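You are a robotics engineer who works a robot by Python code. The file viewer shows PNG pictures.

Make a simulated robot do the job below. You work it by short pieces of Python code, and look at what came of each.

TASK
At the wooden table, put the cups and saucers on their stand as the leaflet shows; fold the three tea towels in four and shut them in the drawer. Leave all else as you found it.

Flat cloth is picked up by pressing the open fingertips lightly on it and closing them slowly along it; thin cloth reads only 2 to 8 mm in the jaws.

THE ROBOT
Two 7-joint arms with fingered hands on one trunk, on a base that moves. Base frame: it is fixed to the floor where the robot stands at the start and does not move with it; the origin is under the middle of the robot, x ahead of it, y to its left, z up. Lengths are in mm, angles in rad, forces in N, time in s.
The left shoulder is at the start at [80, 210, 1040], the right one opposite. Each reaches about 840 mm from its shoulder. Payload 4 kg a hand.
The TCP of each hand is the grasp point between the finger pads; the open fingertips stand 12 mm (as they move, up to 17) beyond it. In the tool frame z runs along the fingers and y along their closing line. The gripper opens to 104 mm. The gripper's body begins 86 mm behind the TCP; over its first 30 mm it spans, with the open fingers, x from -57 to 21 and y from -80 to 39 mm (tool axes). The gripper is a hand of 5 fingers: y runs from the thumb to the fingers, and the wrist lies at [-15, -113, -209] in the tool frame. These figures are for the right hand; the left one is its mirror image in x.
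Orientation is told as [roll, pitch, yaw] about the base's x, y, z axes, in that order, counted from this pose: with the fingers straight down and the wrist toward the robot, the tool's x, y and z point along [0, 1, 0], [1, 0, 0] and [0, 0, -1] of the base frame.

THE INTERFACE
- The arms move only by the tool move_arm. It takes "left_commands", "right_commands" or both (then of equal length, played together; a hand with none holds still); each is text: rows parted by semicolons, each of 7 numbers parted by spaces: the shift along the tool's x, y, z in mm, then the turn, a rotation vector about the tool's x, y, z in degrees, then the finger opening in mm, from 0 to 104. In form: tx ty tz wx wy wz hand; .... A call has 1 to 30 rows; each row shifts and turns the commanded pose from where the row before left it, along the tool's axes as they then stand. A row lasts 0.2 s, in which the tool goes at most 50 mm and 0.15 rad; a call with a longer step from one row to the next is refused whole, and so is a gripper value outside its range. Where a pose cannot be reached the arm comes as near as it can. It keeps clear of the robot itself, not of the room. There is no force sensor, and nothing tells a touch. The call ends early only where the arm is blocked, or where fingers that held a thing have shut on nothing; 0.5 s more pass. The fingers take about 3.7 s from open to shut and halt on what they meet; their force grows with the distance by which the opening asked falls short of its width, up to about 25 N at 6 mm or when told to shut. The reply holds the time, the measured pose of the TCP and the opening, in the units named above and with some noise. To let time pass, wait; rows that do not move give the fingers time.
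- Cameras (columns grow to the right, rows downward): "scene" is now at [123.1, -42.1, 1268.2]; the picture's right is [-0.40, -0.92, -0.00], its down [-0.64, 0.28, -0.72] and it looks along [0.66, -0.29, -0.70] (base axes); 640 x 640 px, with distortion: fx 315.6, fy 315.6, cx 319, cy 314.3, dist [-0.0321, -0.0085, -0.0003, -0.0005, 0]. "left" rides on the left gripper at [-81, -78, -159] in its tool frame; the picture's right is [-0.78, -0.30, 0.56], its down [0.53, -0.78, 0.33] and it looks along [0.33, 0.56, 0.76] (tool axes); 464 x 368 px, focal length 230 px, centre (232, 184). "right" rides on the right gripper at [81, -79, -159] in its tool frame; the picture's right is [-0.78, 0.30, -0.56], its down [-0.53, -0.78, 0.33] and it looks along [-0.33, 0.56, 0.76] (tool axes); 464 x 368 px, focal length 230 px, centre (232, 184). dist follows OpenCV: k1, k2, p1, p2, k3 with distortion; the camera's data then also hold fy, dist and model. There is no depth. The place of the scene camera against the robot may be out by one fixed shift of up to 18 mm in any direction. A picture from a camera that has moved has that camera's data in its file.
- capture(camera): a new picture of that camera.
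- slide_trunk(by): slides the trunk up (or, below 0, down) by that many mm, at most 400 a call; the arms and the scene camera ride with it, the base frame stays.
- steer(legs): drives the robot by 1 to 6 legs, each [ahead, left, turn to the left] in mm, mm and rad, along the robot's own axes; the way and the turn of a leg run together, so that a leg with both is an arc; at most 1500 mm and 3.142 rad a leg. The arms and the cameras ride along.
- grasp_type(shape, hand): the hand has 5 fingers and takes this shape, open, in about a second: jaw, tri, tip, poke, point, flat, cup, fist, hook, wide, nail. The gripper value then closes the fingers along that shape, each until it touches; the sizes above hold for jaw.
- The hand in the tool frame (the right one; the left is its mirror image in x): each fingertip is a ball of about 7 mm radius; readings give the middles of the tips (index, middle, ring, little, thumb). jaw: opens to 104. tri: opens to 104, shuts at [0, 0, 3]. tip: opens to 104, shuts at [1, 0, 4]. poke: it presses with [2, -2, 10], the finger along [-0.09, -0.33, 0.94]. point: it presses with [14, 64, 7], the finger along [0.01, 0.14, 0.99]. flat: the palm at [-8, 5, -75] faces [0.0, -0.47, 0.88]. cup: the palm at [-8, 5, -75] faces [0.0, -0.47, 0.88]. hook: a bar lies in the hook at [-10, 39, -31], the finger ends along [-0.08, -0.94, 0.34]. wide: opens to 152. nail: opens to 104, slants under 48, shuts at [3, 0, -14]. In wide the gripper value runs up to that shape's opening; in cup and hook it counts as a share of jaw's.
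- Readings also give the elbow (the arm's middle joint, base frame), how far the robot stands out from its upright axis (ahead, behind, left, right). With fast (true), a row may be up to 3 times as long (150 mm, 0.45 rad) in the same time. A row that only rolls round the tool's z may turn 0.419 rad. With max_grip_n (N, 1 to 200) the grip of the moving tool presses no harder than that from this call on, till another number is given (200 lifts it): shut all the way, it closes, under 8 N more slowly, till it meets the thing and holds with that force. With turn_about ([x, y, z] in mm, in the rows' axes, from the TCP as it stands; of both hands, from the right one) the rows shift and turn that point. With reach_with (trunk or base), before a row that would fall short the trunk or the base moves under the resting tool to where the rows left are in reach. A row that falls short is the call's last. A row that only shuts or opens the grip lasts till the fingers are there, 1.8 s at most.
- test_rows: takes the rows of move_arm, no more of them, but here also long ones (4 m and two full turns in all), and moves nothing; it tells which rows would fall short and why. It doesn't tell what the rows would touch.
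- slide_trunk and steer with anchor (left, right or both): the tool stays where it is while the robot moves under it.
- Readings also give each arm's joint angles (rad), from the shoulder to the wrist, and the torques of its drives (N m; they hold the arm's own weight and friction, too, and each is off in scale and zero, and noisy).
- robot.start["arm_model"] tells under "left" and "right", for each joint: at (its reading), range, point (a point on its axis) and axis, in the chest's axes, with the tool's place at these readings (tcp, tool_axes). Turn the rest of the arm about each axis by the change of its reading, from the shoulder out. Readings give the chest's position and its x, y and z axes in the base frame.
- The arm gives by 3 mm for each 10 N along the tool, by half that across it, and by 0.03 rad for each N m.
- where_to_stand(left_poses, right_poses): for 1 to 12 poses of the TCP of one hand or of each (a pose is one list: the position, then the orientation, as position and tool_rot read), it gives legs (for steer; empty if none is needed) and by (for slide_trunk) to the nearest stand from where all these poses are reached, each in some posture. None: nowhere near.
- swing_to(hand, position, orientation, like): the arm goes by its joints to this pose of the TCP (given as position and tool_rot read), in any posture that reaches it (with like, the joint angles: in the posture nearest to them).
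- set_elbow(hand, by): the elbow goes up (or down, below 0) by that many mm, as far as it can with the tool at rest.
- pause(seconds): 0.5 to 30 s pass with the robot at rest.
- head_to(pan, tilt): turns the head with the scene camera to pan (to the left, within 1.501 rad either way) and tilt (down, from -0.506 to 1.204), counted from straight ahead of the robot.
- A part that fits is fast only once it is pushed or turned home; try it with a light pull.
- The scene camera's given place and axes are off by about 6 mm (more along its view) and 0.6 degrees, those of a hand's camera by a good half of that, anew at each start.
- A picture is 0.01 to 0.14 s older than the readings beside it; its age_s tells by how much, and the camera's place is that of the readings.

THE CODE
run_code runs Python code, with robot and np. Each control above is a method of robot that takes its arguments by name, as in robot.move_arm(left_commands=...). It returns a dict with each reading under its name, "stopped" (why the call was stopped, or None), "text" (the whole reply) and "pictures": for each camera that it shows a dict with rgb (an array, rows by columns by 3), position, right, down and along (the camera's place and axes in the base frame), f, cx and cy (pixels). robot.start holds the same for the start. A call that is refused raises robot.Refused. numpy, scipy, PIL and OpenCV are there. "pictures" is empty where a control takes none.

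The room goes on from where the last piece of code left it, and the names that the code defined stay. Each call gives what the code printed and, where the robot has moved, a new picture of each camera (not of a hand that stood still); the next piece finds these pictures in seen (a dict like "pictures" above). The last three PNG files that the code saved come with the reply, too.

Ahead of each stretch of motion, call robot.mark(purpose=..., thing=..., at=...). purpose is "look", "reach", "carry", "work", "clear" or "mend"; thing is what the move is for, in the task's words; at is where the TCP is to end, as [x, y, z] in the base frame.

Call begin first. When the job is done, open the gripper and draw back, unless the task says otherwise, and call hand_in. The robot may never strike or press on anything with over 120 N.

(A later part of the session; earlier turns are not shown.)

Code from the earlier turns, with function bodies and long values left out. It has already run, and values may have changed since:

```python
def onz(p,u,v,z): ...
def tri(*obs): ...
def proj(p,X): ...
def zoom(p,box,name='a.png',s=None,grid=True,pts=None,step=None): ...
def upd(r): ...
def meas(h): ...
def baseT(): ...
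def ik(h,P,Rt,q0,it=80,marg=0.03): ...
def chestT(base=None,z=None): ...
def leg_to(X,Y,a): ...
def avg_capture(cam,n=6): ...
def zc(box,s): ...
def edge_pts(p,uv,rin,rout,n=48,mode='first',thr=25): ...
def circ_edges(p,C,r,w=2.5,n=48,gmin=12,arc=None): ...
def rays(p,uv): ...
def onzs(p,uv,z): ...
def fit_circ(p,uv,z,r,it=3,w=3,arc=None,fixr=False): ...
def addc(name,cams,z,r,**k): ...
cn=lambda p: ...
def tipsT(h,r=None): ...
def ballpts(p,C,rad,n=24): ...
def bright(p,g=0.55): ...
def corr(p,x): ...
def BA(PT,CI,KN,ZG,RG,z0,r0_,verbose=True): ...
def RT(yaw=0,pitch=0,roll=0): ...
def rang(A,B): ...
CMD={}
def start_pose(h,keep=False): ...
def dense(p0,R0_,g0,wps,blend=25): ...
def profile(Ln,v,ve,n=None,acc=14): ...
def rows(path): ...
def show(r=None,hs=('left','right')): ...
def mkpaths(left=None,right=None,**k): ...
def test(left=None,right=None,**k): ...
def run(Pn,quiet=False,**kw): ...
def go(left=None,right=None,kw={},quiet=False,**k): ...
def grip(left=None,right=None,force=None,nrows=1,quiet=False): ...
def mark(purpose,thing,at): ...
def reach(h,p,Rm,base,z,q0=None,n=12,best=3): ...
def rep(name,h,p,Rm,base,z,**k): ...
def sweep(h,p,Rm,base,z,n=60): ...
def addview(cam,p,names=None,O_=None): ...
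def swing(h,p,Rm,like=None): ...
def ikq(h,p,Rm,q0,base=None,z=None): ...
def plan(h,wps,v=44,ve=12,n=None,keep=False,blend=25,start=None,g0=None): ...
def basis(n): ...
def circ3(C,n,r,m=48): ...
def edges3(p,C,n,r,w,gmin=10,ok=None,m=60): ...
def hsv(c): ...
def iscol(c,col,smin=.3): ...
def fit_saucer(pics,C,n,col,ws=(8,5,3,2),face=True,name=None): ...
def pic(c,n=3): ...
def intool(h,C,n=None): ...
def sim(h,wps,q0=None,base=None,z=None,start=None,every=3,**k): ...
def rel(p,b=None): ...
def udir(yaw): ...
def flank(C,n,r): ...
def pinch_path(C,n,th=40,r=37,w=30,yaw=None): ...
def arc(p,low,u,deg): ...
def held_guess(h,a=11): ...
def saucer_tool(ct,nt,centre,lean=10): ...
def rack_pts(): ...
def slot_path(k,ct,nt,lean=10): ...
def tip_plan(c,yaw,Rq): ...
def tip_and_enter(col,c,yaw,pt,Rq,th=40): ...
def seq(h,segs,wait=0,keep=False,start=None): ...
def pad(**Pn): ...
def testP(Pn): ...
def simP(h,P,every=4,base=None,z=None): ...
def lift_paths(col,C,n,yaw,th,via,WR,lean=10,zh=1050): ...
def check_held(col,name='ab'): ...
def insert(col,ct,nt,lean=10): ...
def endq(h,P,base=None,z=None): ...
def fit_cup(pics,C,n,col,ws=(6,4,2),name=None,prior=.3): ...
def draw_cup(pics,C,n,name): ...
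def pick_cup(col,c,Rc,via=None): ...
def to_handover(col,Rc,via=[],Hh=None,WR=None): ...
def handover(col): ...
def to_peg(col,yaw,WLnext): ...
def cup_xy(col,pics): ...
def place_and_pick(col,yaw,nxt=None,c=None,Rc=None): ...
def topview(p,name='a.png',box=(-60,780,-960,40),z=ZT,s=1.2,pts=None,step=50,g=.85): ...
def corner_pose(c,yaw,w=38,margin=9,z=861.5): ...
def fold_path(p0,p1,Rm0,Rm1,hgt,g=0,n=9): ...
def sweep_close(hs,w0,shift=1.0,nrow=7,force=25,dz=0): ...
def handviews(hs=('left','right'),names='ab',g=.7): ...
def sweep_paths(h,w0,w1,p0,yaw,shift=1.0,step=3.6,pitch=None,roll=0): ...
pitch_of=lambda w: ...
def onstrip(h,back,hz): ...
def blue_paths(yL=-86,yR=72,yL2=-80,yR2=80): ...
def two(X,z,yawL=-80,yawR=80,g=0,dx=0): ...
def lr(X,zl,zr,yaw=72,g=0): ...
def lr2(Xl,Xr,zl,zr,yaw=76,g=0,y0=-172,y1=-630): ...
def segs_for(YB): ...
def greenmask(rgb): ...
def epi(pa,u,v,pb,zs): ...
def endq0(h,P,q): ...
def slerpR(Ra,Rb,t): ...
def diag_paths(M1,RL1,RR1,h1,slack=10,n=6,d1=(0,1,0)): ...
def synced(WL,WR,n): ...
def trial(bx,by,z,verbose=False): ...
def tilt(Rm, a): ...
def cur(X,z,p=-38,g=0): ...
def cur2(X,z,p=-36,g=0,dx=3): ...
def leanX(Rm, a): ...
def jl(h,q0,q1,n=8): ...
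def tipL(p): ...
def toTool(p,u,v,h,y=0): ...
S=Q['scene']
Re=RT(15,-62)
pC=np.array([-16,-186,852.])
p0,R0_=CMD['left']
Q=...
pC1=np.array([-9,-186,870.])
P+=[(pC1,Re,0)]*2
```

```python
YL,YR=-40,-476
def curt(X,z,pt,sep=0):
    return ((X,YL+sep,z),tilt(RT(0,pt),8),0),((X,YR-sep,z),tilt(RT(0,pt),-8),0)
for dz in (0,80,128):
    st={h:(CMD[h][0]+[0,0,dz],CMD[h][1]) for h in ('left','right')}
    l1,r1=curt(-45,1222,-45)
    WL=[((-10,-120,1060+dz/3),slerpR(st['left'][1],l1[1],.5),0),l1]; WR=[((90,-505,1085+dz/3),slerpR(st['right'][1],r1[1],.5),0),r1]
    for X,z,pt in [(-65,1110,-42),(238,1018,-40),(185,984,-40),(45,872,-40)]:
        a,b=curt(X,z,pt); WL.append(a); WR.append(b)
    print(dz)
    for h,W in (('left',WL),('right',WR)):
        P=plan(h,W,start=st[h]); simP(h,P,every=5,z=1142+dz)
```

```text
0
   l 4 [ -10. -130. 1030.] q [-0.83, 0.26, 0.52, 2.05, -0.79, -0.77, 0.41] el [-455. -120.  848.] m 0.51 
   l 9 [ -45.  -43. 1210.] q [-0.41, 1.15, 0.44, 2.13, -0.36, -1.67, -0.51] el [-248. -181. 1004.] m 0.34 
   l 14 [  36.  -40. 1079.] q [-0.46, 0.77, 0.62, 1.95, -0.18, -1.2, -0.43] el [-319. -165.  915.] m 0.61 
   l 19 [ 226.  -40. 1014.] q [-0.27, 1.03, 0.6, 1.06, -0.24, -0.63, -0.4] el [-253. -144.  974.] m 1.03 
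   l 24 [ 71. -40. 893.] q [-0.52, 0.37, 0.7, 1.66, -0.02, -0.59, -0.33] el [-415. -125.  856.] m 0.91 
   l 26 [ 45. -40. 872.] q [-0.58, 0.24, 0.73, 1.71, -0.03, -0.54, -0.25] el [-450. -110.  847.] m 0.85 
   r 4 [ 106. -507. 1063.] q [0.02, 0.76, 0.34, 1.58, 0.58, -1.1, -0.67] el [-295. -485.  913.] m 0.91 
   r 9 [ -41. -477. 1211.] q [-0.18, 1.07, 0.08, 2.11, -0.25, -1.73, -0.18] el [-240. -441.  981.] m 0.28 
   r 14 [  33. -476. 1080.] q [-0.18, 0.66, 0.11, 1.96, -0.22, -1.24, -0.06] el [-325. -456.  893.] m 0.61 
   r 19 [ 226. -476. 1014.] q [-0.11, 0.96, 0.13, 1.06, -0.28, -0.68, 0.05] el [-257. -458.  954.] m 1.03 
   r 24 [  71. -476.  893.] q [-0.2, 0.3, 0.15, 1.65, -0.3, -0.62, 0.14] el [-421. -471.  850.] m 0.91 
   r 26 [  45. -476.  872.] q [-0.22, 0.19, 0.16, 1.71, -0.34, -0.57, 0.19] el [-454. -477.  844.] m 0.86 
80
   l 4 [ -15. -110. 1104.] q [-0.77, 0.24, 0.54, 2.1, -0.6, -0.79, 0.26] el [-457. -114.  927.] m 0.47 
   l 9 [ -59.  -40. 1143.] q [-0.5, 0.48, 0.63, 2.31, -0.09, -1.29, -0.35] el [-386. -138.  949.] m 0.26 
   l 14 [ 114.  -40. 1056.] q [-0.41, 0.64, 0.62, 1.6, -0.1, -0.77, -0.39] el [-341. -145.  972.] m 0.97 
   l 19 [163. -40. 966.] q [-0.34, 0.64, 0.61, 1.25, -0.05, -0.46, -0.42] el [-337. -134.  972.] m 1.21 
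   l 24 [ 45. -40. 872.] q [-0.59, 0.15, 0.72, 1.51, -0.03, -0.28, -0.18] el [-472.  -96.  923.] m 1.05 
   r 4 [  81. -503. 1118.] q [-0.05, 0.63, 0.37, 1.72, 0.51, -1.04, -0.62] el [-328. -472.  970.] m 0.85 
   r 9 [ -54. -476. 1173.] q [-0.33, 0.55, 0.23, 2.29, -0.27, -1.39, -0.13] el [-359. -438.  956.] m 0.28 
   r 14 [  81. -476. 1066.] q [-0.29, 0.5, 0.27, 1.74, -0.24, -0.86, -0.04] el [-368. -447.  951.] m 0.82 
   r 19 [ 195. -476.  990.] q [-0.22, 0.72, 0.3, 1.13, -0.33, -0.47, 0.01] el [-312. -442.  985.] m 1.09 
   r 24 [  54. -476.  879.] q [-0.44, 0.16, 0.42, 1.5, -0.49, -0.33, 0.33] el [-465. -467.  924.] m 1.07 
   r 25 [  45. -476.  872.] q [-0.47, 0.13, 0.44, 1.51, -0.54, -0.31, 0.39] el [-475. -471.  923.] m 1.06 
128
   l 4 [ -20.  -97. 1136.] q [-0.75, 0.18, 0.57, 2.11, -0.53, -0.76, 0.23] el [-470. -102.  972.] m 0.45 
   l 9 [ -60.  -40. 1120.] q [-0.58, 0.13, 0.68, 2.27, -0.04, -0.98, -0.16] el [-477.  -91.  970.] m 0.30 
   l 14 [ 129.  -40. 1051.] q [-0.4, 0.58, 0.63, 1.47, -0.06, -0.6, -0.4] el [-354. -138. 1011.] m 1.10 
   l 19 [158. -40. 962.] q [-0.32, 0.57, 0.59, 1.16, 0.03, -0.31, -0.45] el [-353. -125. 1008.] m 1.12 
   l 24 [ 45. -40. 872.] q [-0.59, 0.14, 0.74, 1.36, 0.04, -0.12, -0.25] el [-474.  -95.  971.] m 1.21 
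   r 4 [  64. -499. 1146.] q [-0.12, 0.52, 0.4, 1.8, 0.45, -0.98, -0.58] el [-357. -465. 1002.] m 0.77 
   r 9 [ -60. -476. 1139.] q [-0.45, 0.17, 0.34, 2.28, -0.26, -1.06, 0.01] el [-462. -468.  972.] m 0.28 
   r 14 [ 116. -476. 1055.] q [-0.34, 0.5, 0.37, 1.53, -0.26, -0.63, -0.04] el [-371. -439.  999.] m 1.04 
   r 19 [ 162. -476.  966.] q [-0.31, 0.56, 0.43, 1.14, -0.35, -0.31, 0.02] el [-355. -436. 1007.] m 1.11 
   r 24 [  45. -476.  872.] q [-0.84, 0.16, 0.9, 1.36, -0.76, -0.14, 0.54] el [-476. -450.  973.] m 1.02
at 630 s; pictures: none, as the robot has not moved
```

```python
def curt(X,z,pt,sep=0):
    return ((X,YL+sep,z),tilt(RT(0,pt),-8),0),((X,YR-sep,z),tilt(RT(0,pt),0.01),0)
l1,r1=curt(-50,1215,-45)
WL=[((-8,-125,1050),slerpR(CMD['left'][1],l1[1],.5),0),l1]; WR=[((90,-508,1075),slerpR(CMD['right'][1],r1[1],.5),0),r1]
Pn=synced(WL,WR,14)
print([round(float(np.linalg.norm(a[0]-b[0]))) for a,b in zip(Pn['left'],Pn['right'])])
if testP(Pn):
    mark('work','red tea towel',l1[0])
    r=run(Pn)
    Q={c:pic(c,2) for c in ('scene',)}
    handviews()
```

```text
[403, 401, 398, 396, 393, 392, 393, 396, 401, 407, 415, 422, 428, 433, 436]
14 rows: every row is in reach
t 633.7 stopped: None base [-568.142, -279.701, 0.001] chest z 1141.5
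  left [ -49.6  -40.3 1214.3] rpy [ -7.9 -44.8   0.1] w 0.0 jaw elbow [-222. -125. 1014.] q [-0.18, 1.19, 0.48, 2.11, 0.05, -1.86, -0.35] err [ 0.4 -0.3 -0.7] 0.3
  right [ -50.  -475.6 1215.2] rpy [  0.4 -45.2  -0. ] w 0.0 jaw elbow [-233. -448.  989.] q [-0.14, 1.11, 0.16, 2.15, -0.08, -1.8, -0.14] err [-0.   0.4  0.2] 0.4
at 634 s; pictures: scene, right, left, a.png, b.png
```

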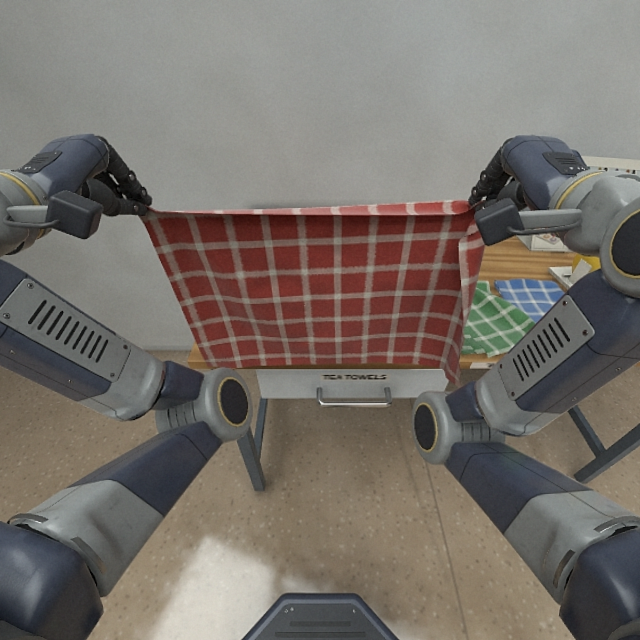

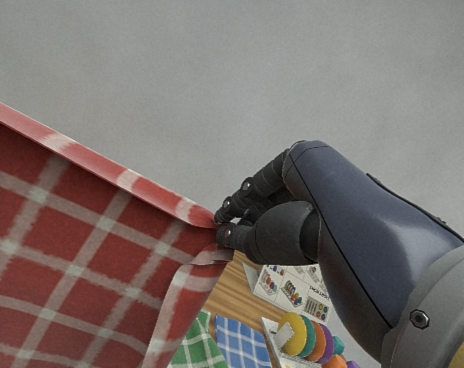

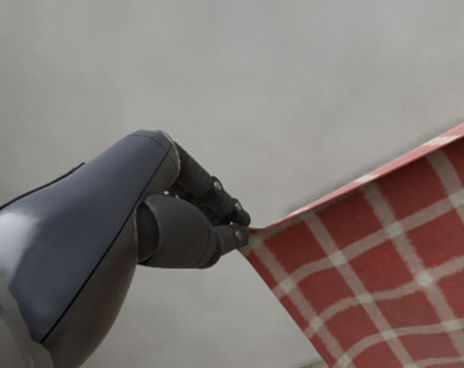

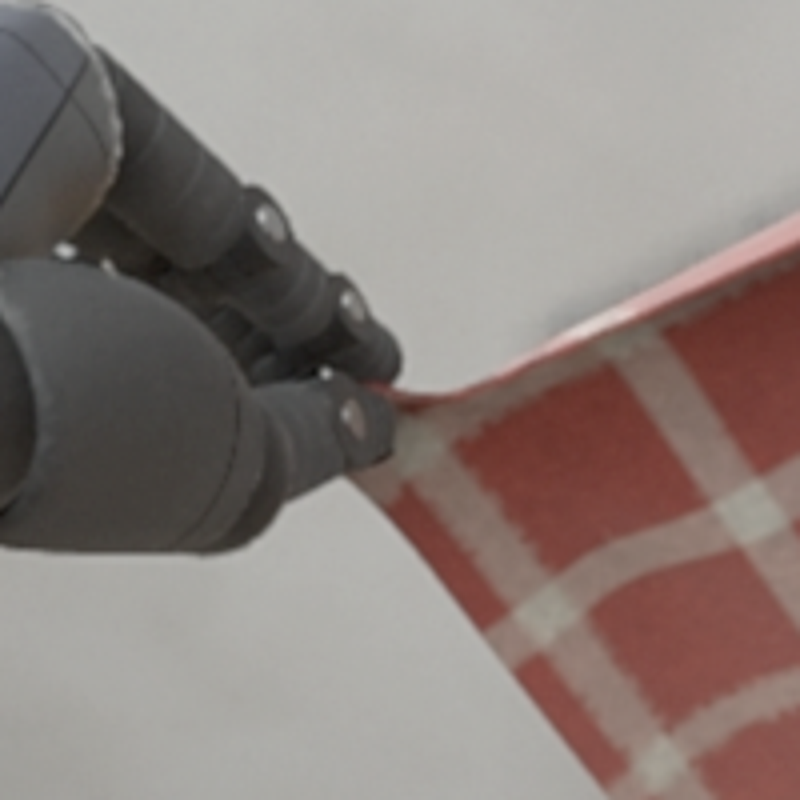

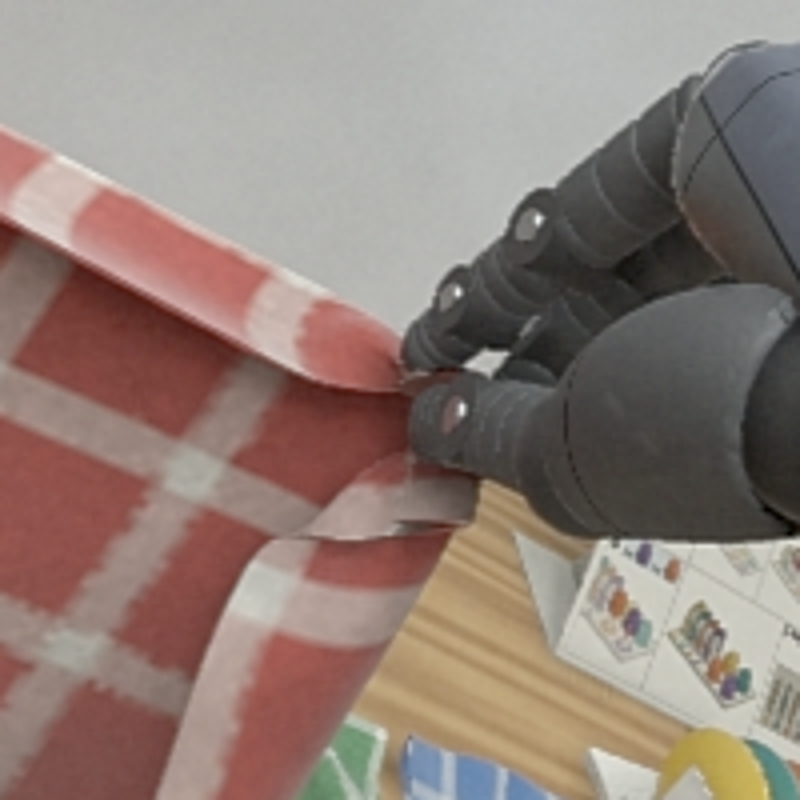

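```python
Q={c:pic(c,4) for c in ('scene','right','left')}
zoom(bright(Q['scene'],.6),(390,180,520,390),'s.png',s=5,step=20)
zoom(bright(Q['right'],.55),(130,180,270,368),'r.png',s=5,grid=False)
print(tipsT('right').round())
for z in (1142,1270):
  for base in ((-568,-280,0),(-420,-280,0)):
    for (X,zz,R__) in [(-65,1110,RT(70,-20)),(-65,1110,RT(60,-30)),(100,1050,RT(70,-15)),(238,1018,RT(70,-15)),(238,1018,RT(55,-25)),(55,868,RT(82,-5))]:
        P=plan('right',[((X,YR,zz),R__,0)])
        print(z,base[0],X,zz,endq('right',P,base=np.array(base,float),z=z))
```

```text
[[ -43. -467. 1216.]
 [ -44. -489. 1213.]
 [ -50. -503. 1214.]
 [ -57. -519. 1225.]
 [ -51. -475. 1208.]]
1142 -568 -65 1110 ([0.51, 1.16, -0.16, 1.42, 1.4, -1.98, -0.63], np.float64(0.03), np.float64(0.0), np.float64(0.24), 984)
1142 -568 -65 1110 ([0.36, 1.01, 0.15, 1.6, 1.22, -1.98, -0.59], np.float64(0.03), np.float64(0.1), np.float64(0.2), 966)
1142 -568 100 1050 ([0.2, 1.47, 0.24, 0.49, 0.68, -1.78, -1.26], np.float64(0.17), np.float64(0.1), np.float64(0.21), 981)
1142 -568 238 1018 ([0.2, 1.62, 0.5, 0.06, 0.4, -1.35, -1.45], np.float64(0.03), np.float64(59.6), np.float64(0.44), 976)
1142 -568 238 1018 ([0.22, 1.57, 0.39, 0.06, 0.65, -1.19, -1.36], np.float64(0.03), np.float64(30.0), np.float64(0.52), 967)
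1142 -568 55 868 ([0.18, 1.13, 0.12, 0.62, 0.64, -1.77, -1.54], np.float64(0.17), np.float64(0.0), np.float64(0.18), 934)
1142 -420 -65 1110 ([-0.57, 2.13, 1.54, 1.97, -1.66, -1.98, -2.46], np.float64(0.03), np.float64(75.1), np.float64(1.08), 1189)
1142 -420 -65 1110 ([-0.48, 2.13, 1.6, 2.1, -1.52, -1.98, -2.45], np.float64(0.03), np.float64(84.6), np.float64(1.09), 1190)
1142 -420 100 1050 ([-0.34, 1.98, 1.78, 1.4, -1.26, -1.97, -2.09], np.float64(0.03), np.float64(0.2), np.float64(1.01), 1166)
1142 -420 238 1018 ([-0.04, 1.64, 1.51, 0.62, -0.65, -1.81, -1.64], np.float64(0.03), np.float64(0.1), np.float64(1.0), 1162)
1142 -420 238 1018 ([-0.19, 1.53, 1.43, 1.01, -0.36, -1.79, -1.57], np.float64(0.03), np.float64(0.1), np.float64(0.97), 1127)
1142 -420 55 868 ([-0.42, 1.57, 1.85, 1.47, -1.15, -1.89, -2.47], np.float64(0.05), np.float64(0.2), np.float64(1.08), 1147)
1270 -568 -65 1110 ([0.42, 0.81, -0.03, 1.51, 1.17, -1.97, -0.92], np.float64(0.04), np.float64(0.0), np.float64(0.61), 997)
1270 -568 -65 1110 ([0.23, 0.68, 0.34, 1.64, 1.07, -1.93, -0.94], np.float64(0.07), np.float64(0.1), np.float64(0.62), 996)
1270 -568 100 1050 ([0.23, 1.22, 0.12, 0.52, 0.79, -1.63, -1.4], np.float64(0.3), np.float64(0.1), np.float64(0.61), 998)
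1270 -568 238 1018 ([0.2, 1.43, 0.36, 0.06, 0.56, -1.23, -1.59], np.float64(0.03), np.float64(63.1), np.float64(0.61), 998)
1270 -568 238 1018 ([0.22, 1.37, 0.31, 0.06, 0.8, -1.08, -1.55], np.float64(0.03), np.float64(37.2), np.float64(0.62), 997)
1270 -568 55 868 ([0.21, 1.09, 0.05, 0.24, 0.69, -1.46, -1.79], np.float64(0.21), np.float64(0.2), np.float64(0.63), 989)
1270 -420 -65 1110 ([1.0, 0.59, -0.46, 2.04, 1.58, -1.97, -0.67], np.float64(0.03), np.float64(55.8), np.float64(0.8), 987)
1270 -420 -65 1110 ([0.84, 0.37, -0.12, 2.13, 1.5, -1.98, -0.71], np.float64(0.03), np.float64(56.4), np.float64(0.83), 980)
1270 -420 100 1050 ([0.26, 0.75, 0.14, 1.42, 0.92, -1.98, -1.12], np.float64(0.03), np.float64(54.4), np.float64(0.82), 1011)
1270 -420 238 1018 ([0.18, 1.15, 0.29, 0.58, 0.64, -1.65, -1.46], np.float64(0.03), np.float64(53.3), np.float64(0.59), 981)
1270 -420 238 1018 ([0.1, 0.92, 0.46, 0.93, 0.69, -1.56, -1.31], np.float64(0.03), np.float64(53.4), np.float64(0.62), 977)
1270 -420 55 868 ([-0.19, 0.57, 0.78, 1.27, 0.32, -1.94, -1.8], np.float64(0.03), np.float64(57.9), np.float64(0.88), 991)
at 636 s; pictures: s.png, r.png
```

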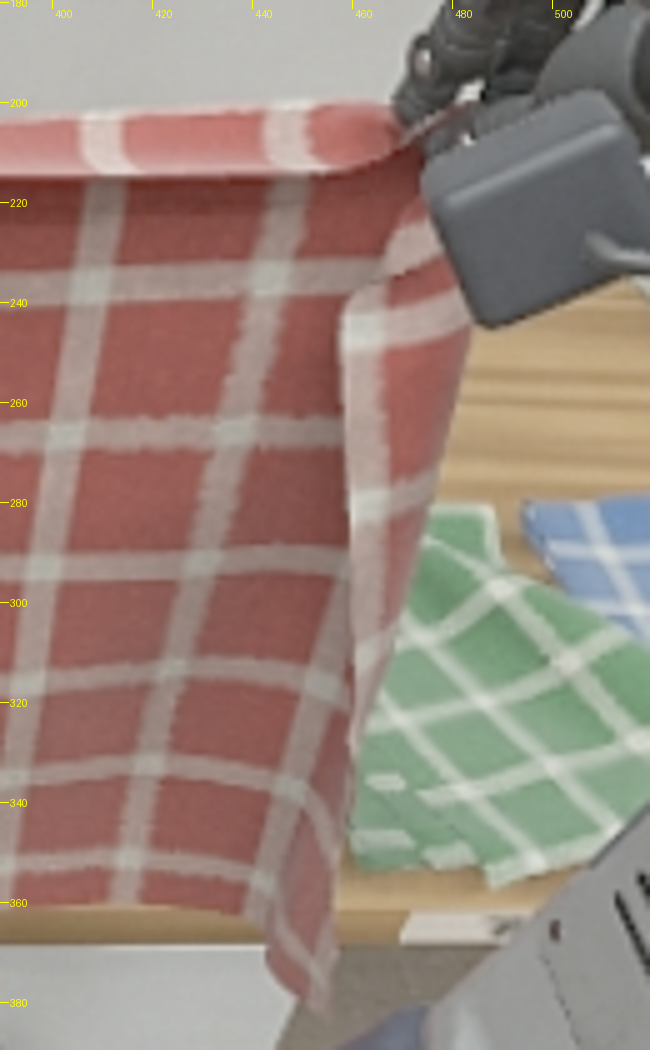

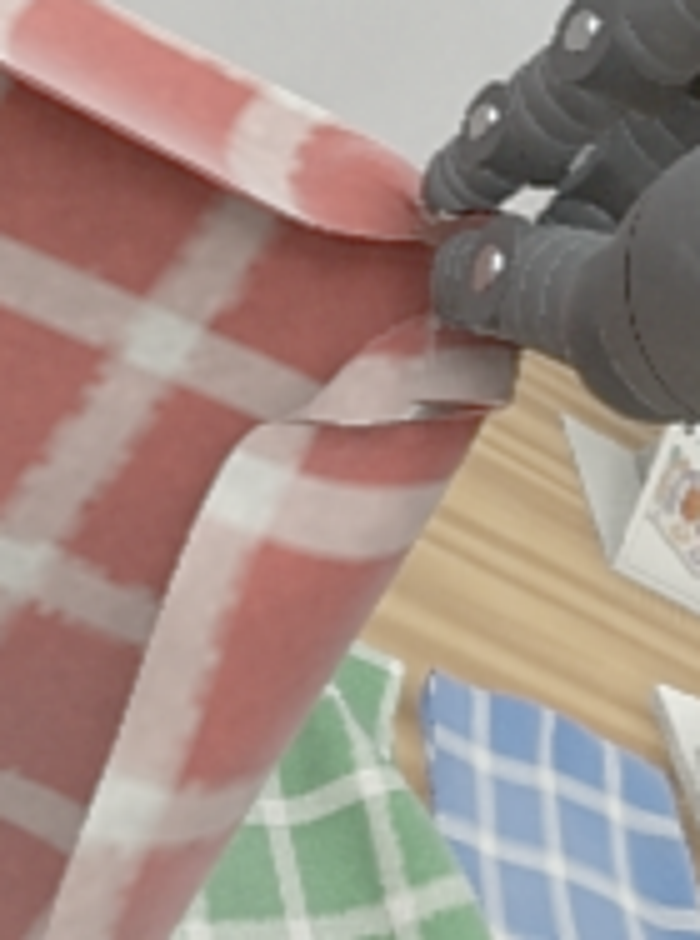

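```python
RL=CMD['left'][1]; RR0=CMD['right'][1]; RR=RT(48,-40)
WL=[((-62,YL,1120),RL,0),((40,YL,1040),RL,0),((185,YL,985),RL,0)]
WR=[((-62,YR,1120),slerpR(RR0,RR,.7),0),((40,YR,1040),RR,0),((180,YR,985),RR,0)]
Pn=synced(WL,WR,18)
print(endq('left',Pn['left']),endq('right',Pn['right']))
if testP(Pn):
    mark('work','red tea towel',WL[-1][0])
    r=run(Pn)
    Q={c:pic(c,3) for c in ('scene',)}
    zoom(bright(Q['scene'],.7),(180,240,480,420),'s.png',s=4,step=20)
```

```text
([-0.23, 0.85, 0.69, 1.24, 0.39, -0.74, -0.76], np.float64(0.17), np.float64(0.2), np.float64(0.12), 889) ([0.15, 1.18, 0.52, 0.6, 0.82, -1.32, -1.36], np.float64(0.14), np.float64(0.0), np.float64(0.18), 925)
18 rows: every row is in reach
t 640.5 stopped: None base [-568.142, -279.701, 0.001] chest z 1142.4
  left [185.9 -41.  985.8] rpy [ -8.  -45.1  -0.1] w 0.0 jaw elbow [-284. -131.  932.] q [-0.24, 0.84, 0.7, 1.27, 0.39, -0.75, -0.77] err [ 0.9 -1.   0.8] 0.2
  right [ 179.9 -479.   983.8] rpy [  0.  -39.7  47.8] w 0.0 jaw elbow [-226. -529. 1004.] q [0.18, 1.15, 0.39, 0.64, 0.92, -1.31, -1.32] err [-0.1 -3.  -1.2] 0.3
at 641 s; pictures: scene, right, left, s.png
```

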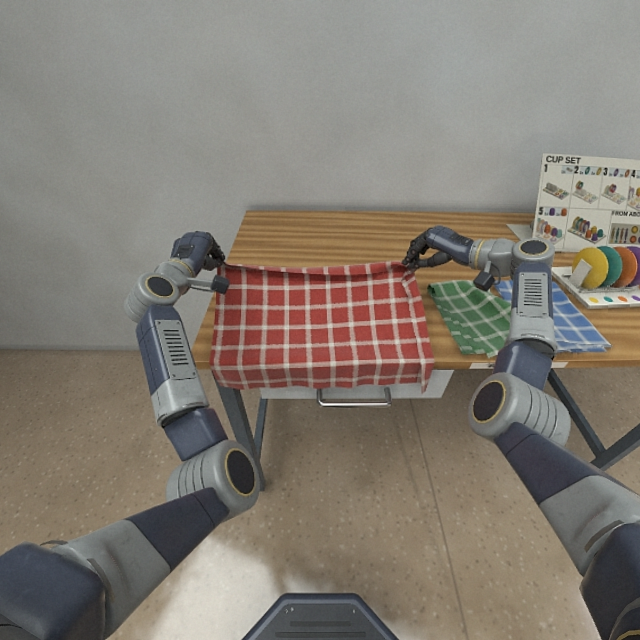

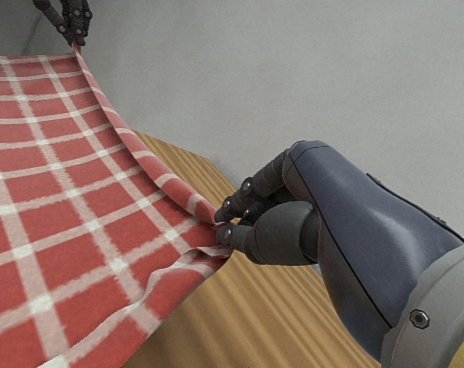

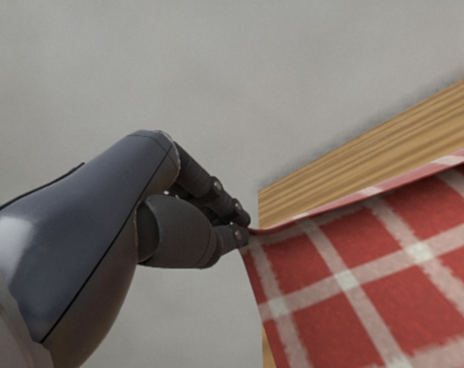

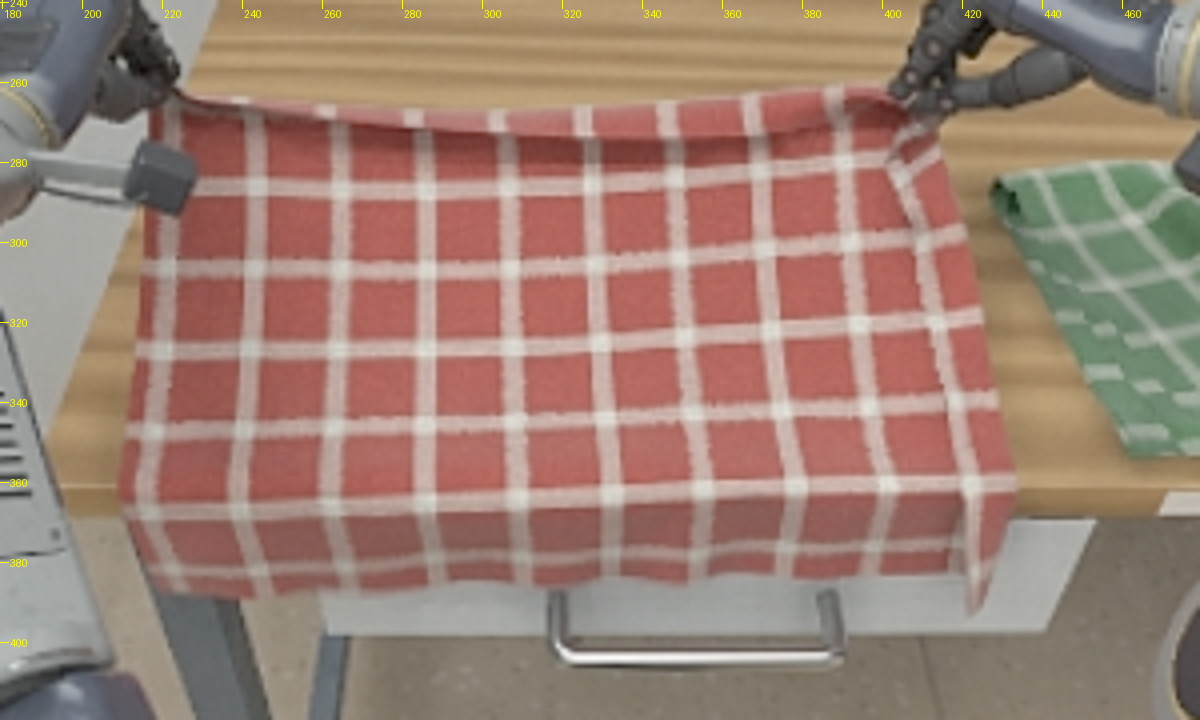

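```python
RR=RT(48,-44)
Pn=mkpaths(left=[((200,YL,905),RL,0)],right=[((180,YR-2,905),RR,0)],v=25,ve=10)
if testP(Pn):
    mark('work','red tea towel',(265,YL,905))
    r=run(Pn)
    r=upd(robot.steer(legs=[leg_to(-503,-280,0)])); CMD.clear(); show(r)
    Q={c:pic(c,3) for c in ('scene',)}
    zoom(bright(Q['scene'],.7),(170,260,480,430),'s.png',s=4,step=20)
    topview(Q['scene'],'t.png',box=(-80,300,-620,40),z=855,s=1.6)
```

```text
5 rows: every row is in reach
t 643.7 stopped: None base [-568.142, -279.701, 0.001] chest z 1142.7
  left [199.9 -39.7 904.5] rpy [ -8.  -45.1  -0.1] w 0.0 jaw elbow [-298. -118.  916.] q [-0.2, 0.77, 0.69, 1.07, 0.66, -0.57, -1.03] err [-0.1  0.3 -0.5] 0.2
  right [ 179.9 -478.2  905. ] rpy [  0.3 -44.   47.7] w 0.0 jaw elbow [-238. -531.  985.] q [0.2, 1.08, 0.47, 0.46, 1.03, -1.24, -1.6] err [-0.1 -0.2 -0. ] 0.2
t 645.4 stopped: None base [-504.206, -277.982, 0.001] chest z 1142.7
  left [264.2 -41.2 905.4] rpy [ -8.  -45.2  -0.2] w 0.0 jaw elbow [-233. -119.  916.] q [-0.2, 0.77, 0.69, 1.07, 0.66, -0.57, -1.02] err  
  right [ 243.6 -479.6  905.8] rpy [  0.2 -43.9  47.6] w 0.0 jaw elbow [-173. -531.  985.] q [0.2, 1.08, 0.46, 0.46, 1.02, -1.24, -1.6] err
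at 646 s; pictures: scene, right, left, s.png, t.png
```

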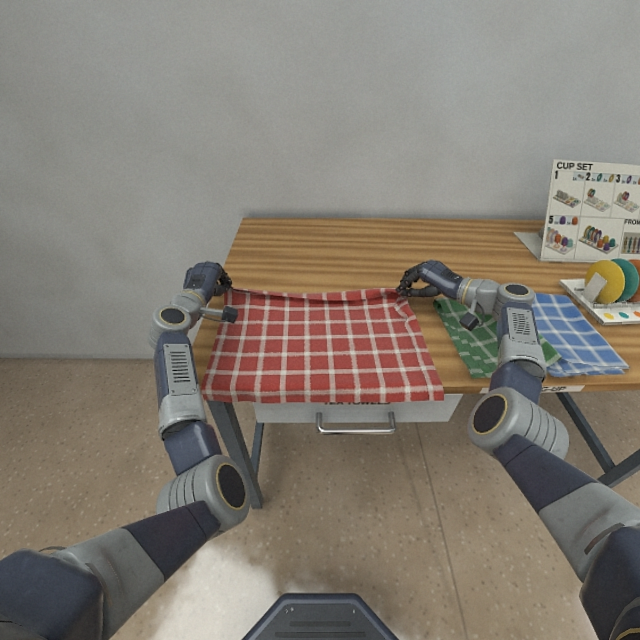

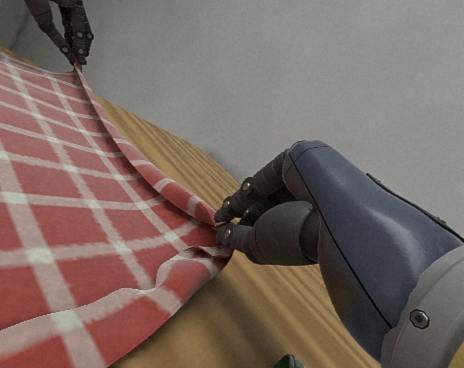

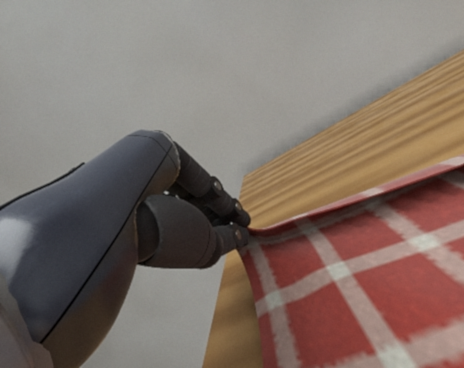

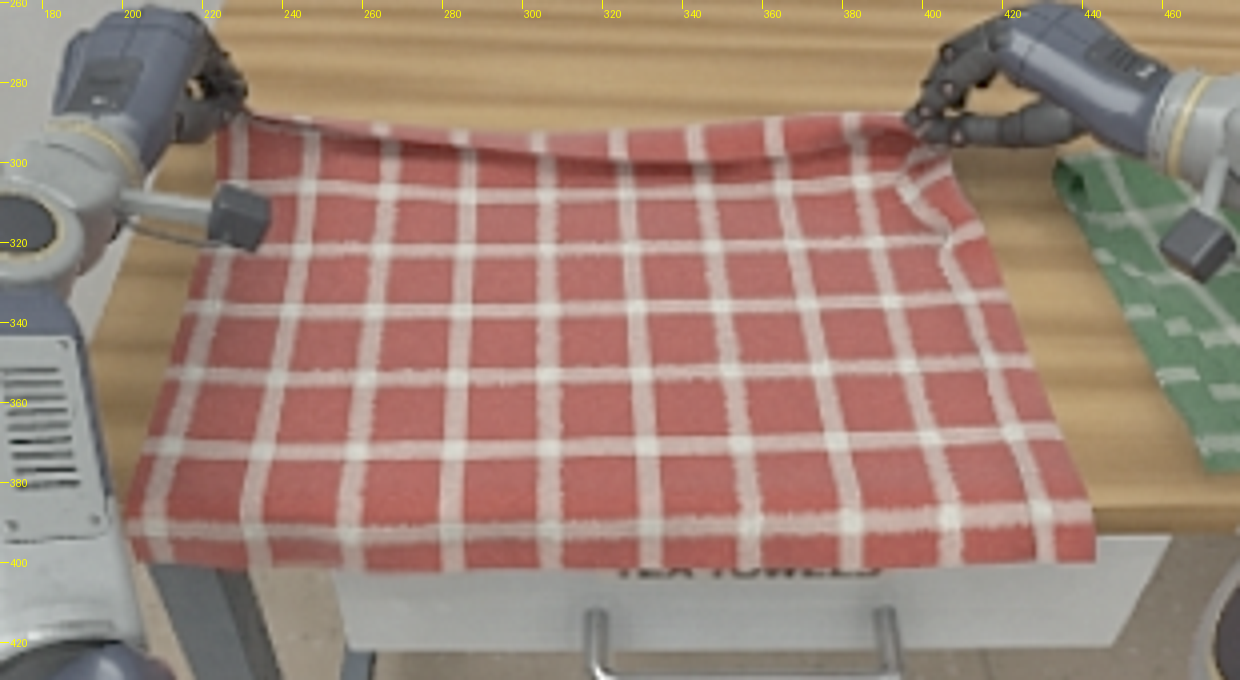

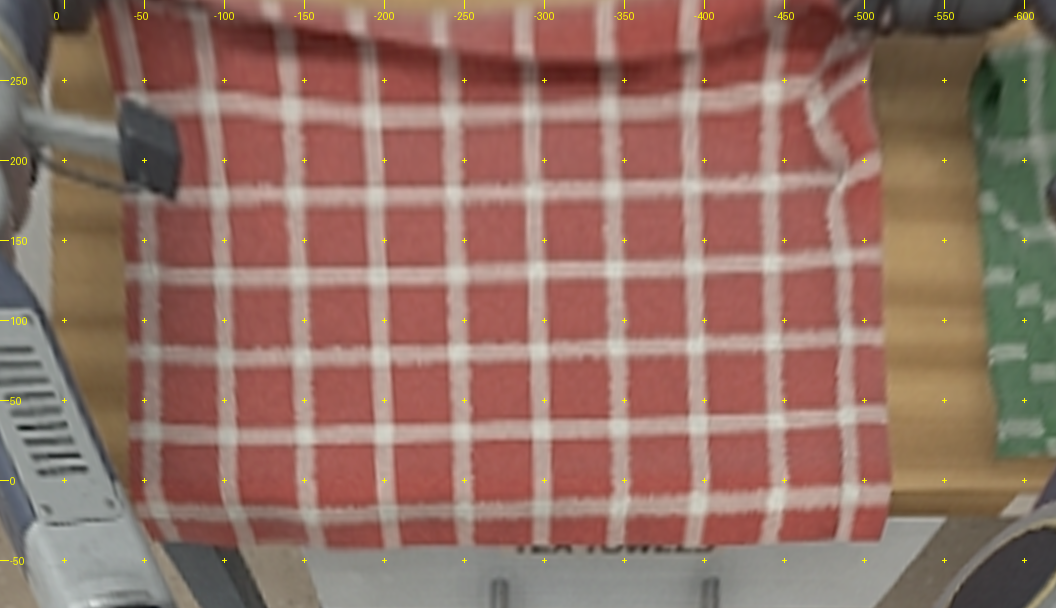

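```python
pl,Rl_=meas('left'); pr,Rr_=meas('right')
PL=seq('left',[(3,50),([(pl+[-5,28,12],Rl_,50),((190,-10,965),slerpR(Rl_,RT(0,-62),.4),50),((90,-25,975),RT(0,-62),50)],dict(v=35,ve=10))])
PR=seq('right',[(3,50),([(pr+[-8,-35,14],Rr_,50),((180,-535,975),slerpR(Rr_,RT(0,-62),.4),50),((90,-525,985),RT(0,-62),50)],dict(v=35,ve=10))])
n=max(len(PL),len(PR)); PL+= [PL[-1]]*(n-len(PL)); PR+=[PR[-1]]*(n-len(PR))
Pn={'left':PL,'right':PR}
print(endq('left',PL),endq('right',PR))
if testP(Pn):
    mark('clear','red tea towel',(90,-25,975))
    r=run(Pn)
    Q={c:pic(c,3) for c in ('scene','right')}
    zoom(bright(Q['scene'],.7),(170,260,480,430),'s.png',s=4,step=20)
```

```text
([-0.5, 0.15, 0.77, 1.84, 0.85, -0.36, -0.88], np.float64(0.72), np.float64(0.2), np.float64(0.15), 844) ([-0.43, 0.15, 0.68, 1.87, 0.77, -0.37, -0.79], np.float64(0.37), np.float64(0.2), np.float64(0.27), 844)
15 rows: every row is in reach
t 650.1 stopped: None base [-504.206, -277.982, 0.001] chest z 1142.7
  left [ 90.5 -25.  974.8] rpy [ -0.4 -61.8   0.2] w 49.8 jaw elbow [-408.  -90.  843.] q [-0.44, 0.13, 0.71, 1.86, 0.85, -0.36, -0.86] err [ 0.5 -0.  -0.2] 0.3
  right [  90.2 -525.1  984.9] rpy [  0.3 -62.1   0.1] w 49.2 jaw elbow [-405. -466.  844.] q [-0.4, 0.14, 0.65, 1.87, 0.77, -0.38, -0.78] err [ 0.2 -0.1 -0.1] 0.4
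at 650 s; pictures: scene, right, left, s.png
```

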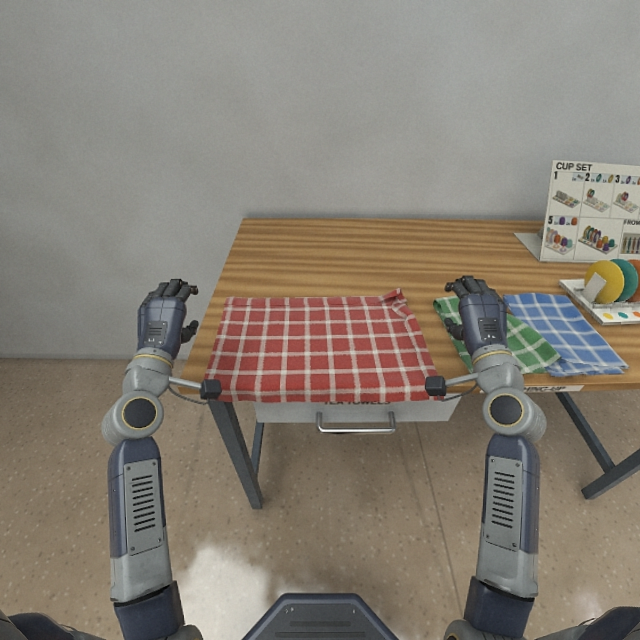

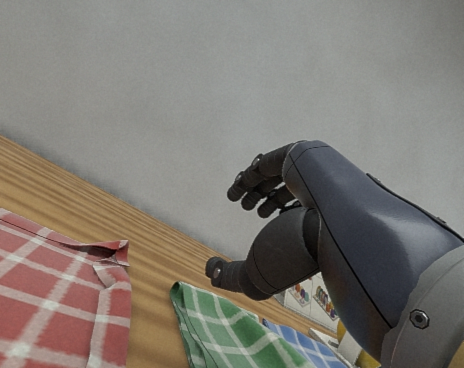

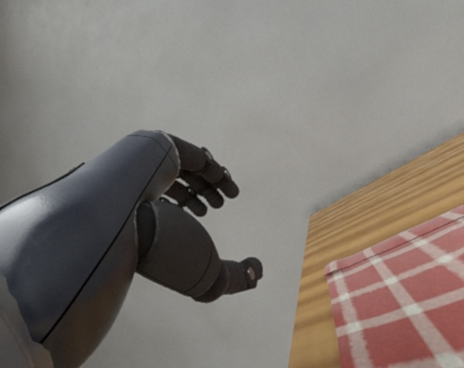

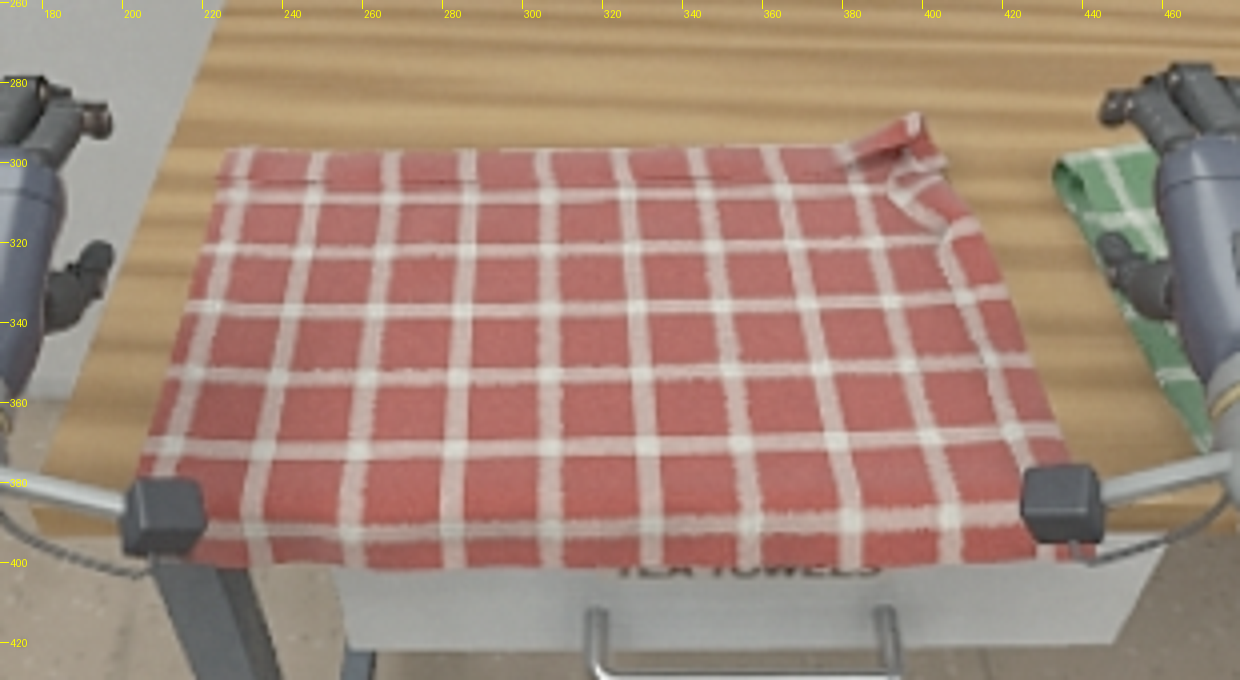

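```python
Q={c:pic(c,5) for c in ('scene','right','left')}
zoom(bright(Q['right'],.6),(0,200,180,368),'r.png',s=6,step=20)
zoom(bright(Q['left'],.7),(310,200,464,368),'l.png',s=6,step=20)
topview(Q['right'],'t.png',box=(60,330,-580,-360),z=857,s=4,step=20,g=.6)
```

```text
at 650 s; pictures: r.png, l.png, t.png
```

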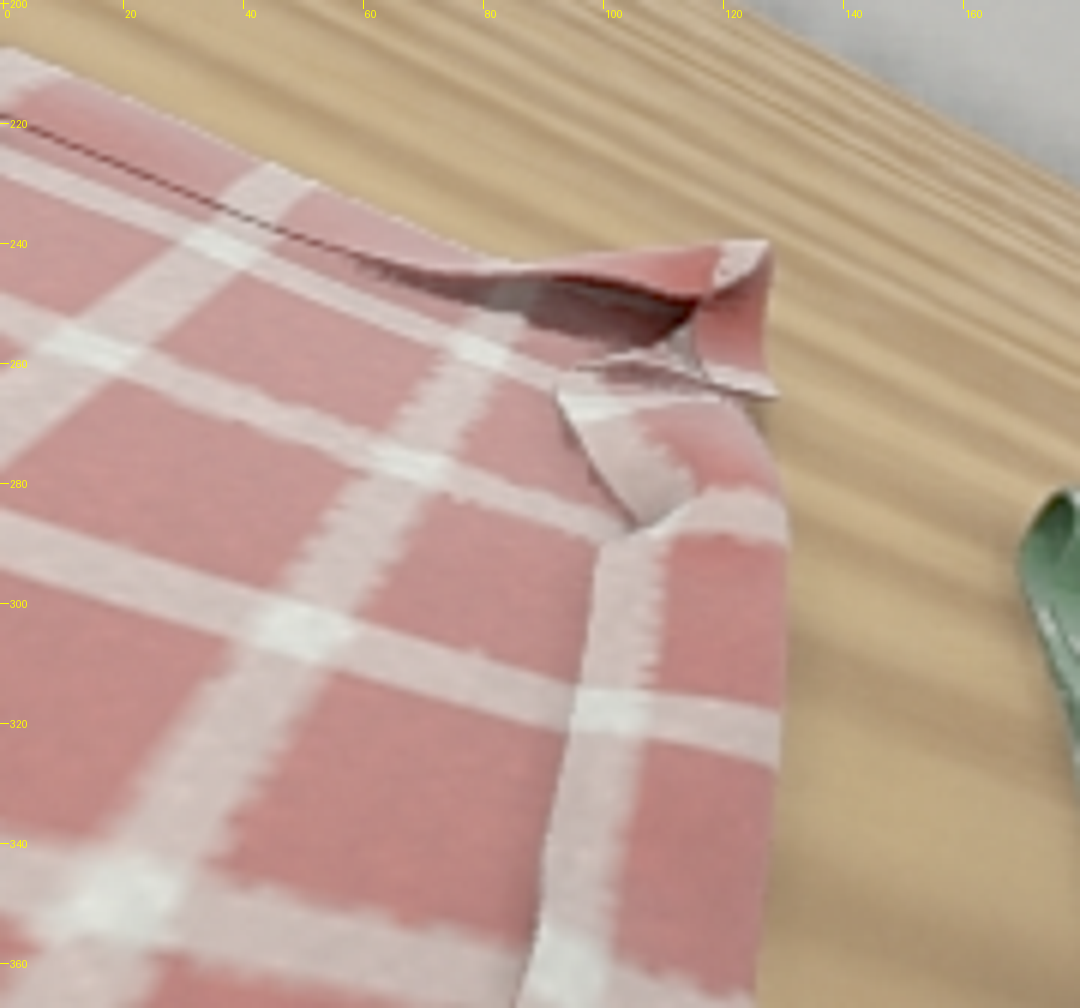

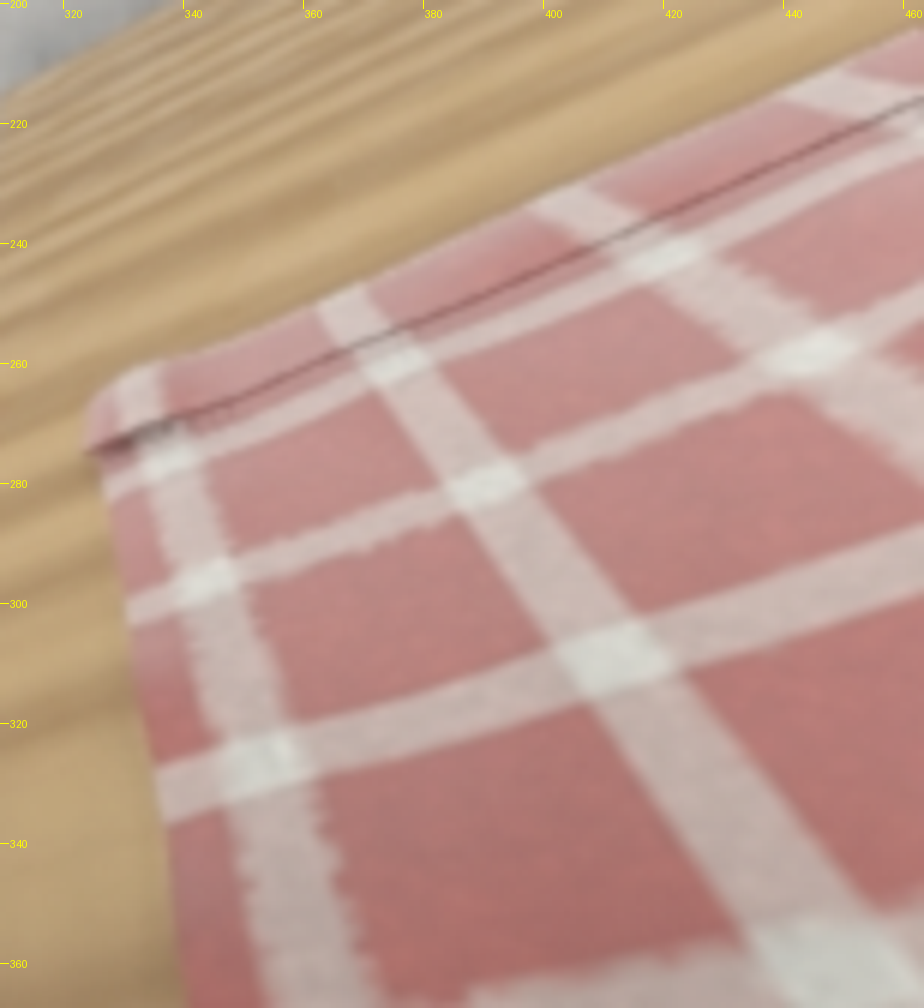

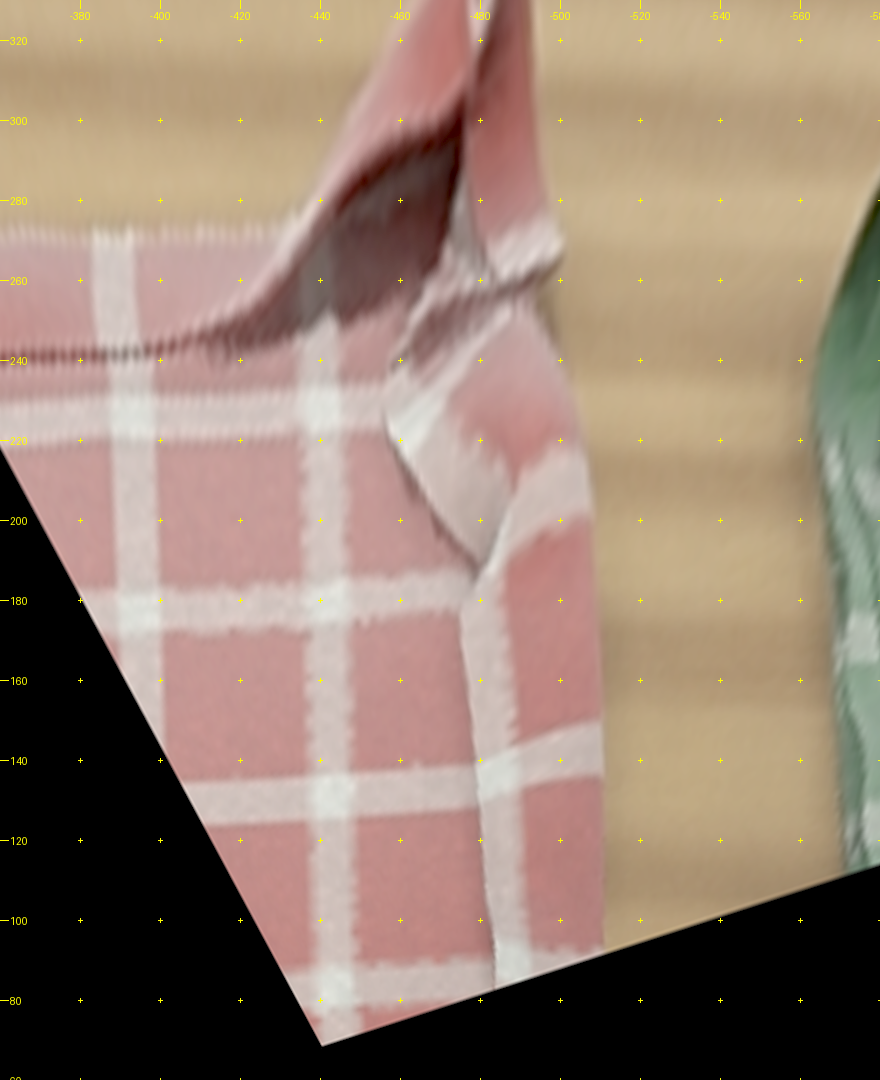

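```python
S0=Q['scene']
mark('reach','red tea towel',(-10,-60,848))
r=upd(robot.steer(legs=[leg_to(-590,-280,0)])); CMD.clear(); show(r)
S1=pic('scene',4)
zoom(bright(S1,.7),(180,330,480,420),'s.png',s=4,step=20)
Re=RT(0,-62)
PL=plan('left',[((-70,-50,925),Re,56),((-75,-60,856),Re,56)],v=30,ve=10,blend=30)
PR=plan('right',[((-70,-460,925),Re,56),((-75,-435,858),Re,56)],v=30,ve=10,blend=30)
Pn=pad(left=PL,right=PR)
print(endq('left',PL),endq('right',PR))
if testP(Pn):
    r=run(Pn)
    Q={c:pic(c,3) for c in ('scene','left','right')}
    zoom(bright(Q['left'],.6),(180,130,400,330),'l.png',s=4,step=20)
    zoom(bright(Q['right'],.6),(100,130,330,330),'r.png',s=4,step=20)
```

```text
t 651.8 stopped: None base [-586.01, -280.248, -0.01] chest z 1142.7
  left [  8.7 -28.2 974.5] rpy [ -0.4 -61.8   0.1] w 49.8 jaw elbow [-490.  -91.  843.] q [-0.44, 0.13, 0.71, 1.86, 0.85, -0.36, -0.86] err  
  right [   7.6 -528.   984.3] rpy [  0.2 -62.    0.1] w 49.2 jaw elbow [-488. -467.  844.] q [-0.4, 0.14, 0.65, 1.87, 0.77, -0.38, -0.78] err  
([-0.78, -0.4, 0.61, 1.78, 0.83, 0.34, -0.61], np.float64(0.61), np.float64(0.2), np.float64(0.13), 842) ([0.45, -0.32, -0.47, 1.77, -0.13, 0.25, -0.01], np.float64(0.61), np.float64(0.2), np.float64(0.41), 843)
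8 rows: every row is in reach
t 654.2 stopped: None base [-585.914, -280.222, -0.01] chest z 1142.6
  left [-75.9 -60.2 855.7] rpy [ -0.5 -61.8   0.2] w 55.2 jaw elbow [-609.   19.  874.] q [-0.79, -0.41, 0.61, 1.78, 0.83, 0.34, -0.6] err [-0.9 -0.2 -0.3] 0.4
  right [ -75.4 -433.8  858.2] rpy [  0.1 -62.1  -0. ] w 54.8 jaw elbow [-615. -445.  865.] q [0.47, -0.33, -0.48, 1.77, -0.17, 0.26, 0.02] err [-0.4  1.2  0.2] 0.2
at 654 s; pictures: scene, right, left, s.png, l.png, r.png
```

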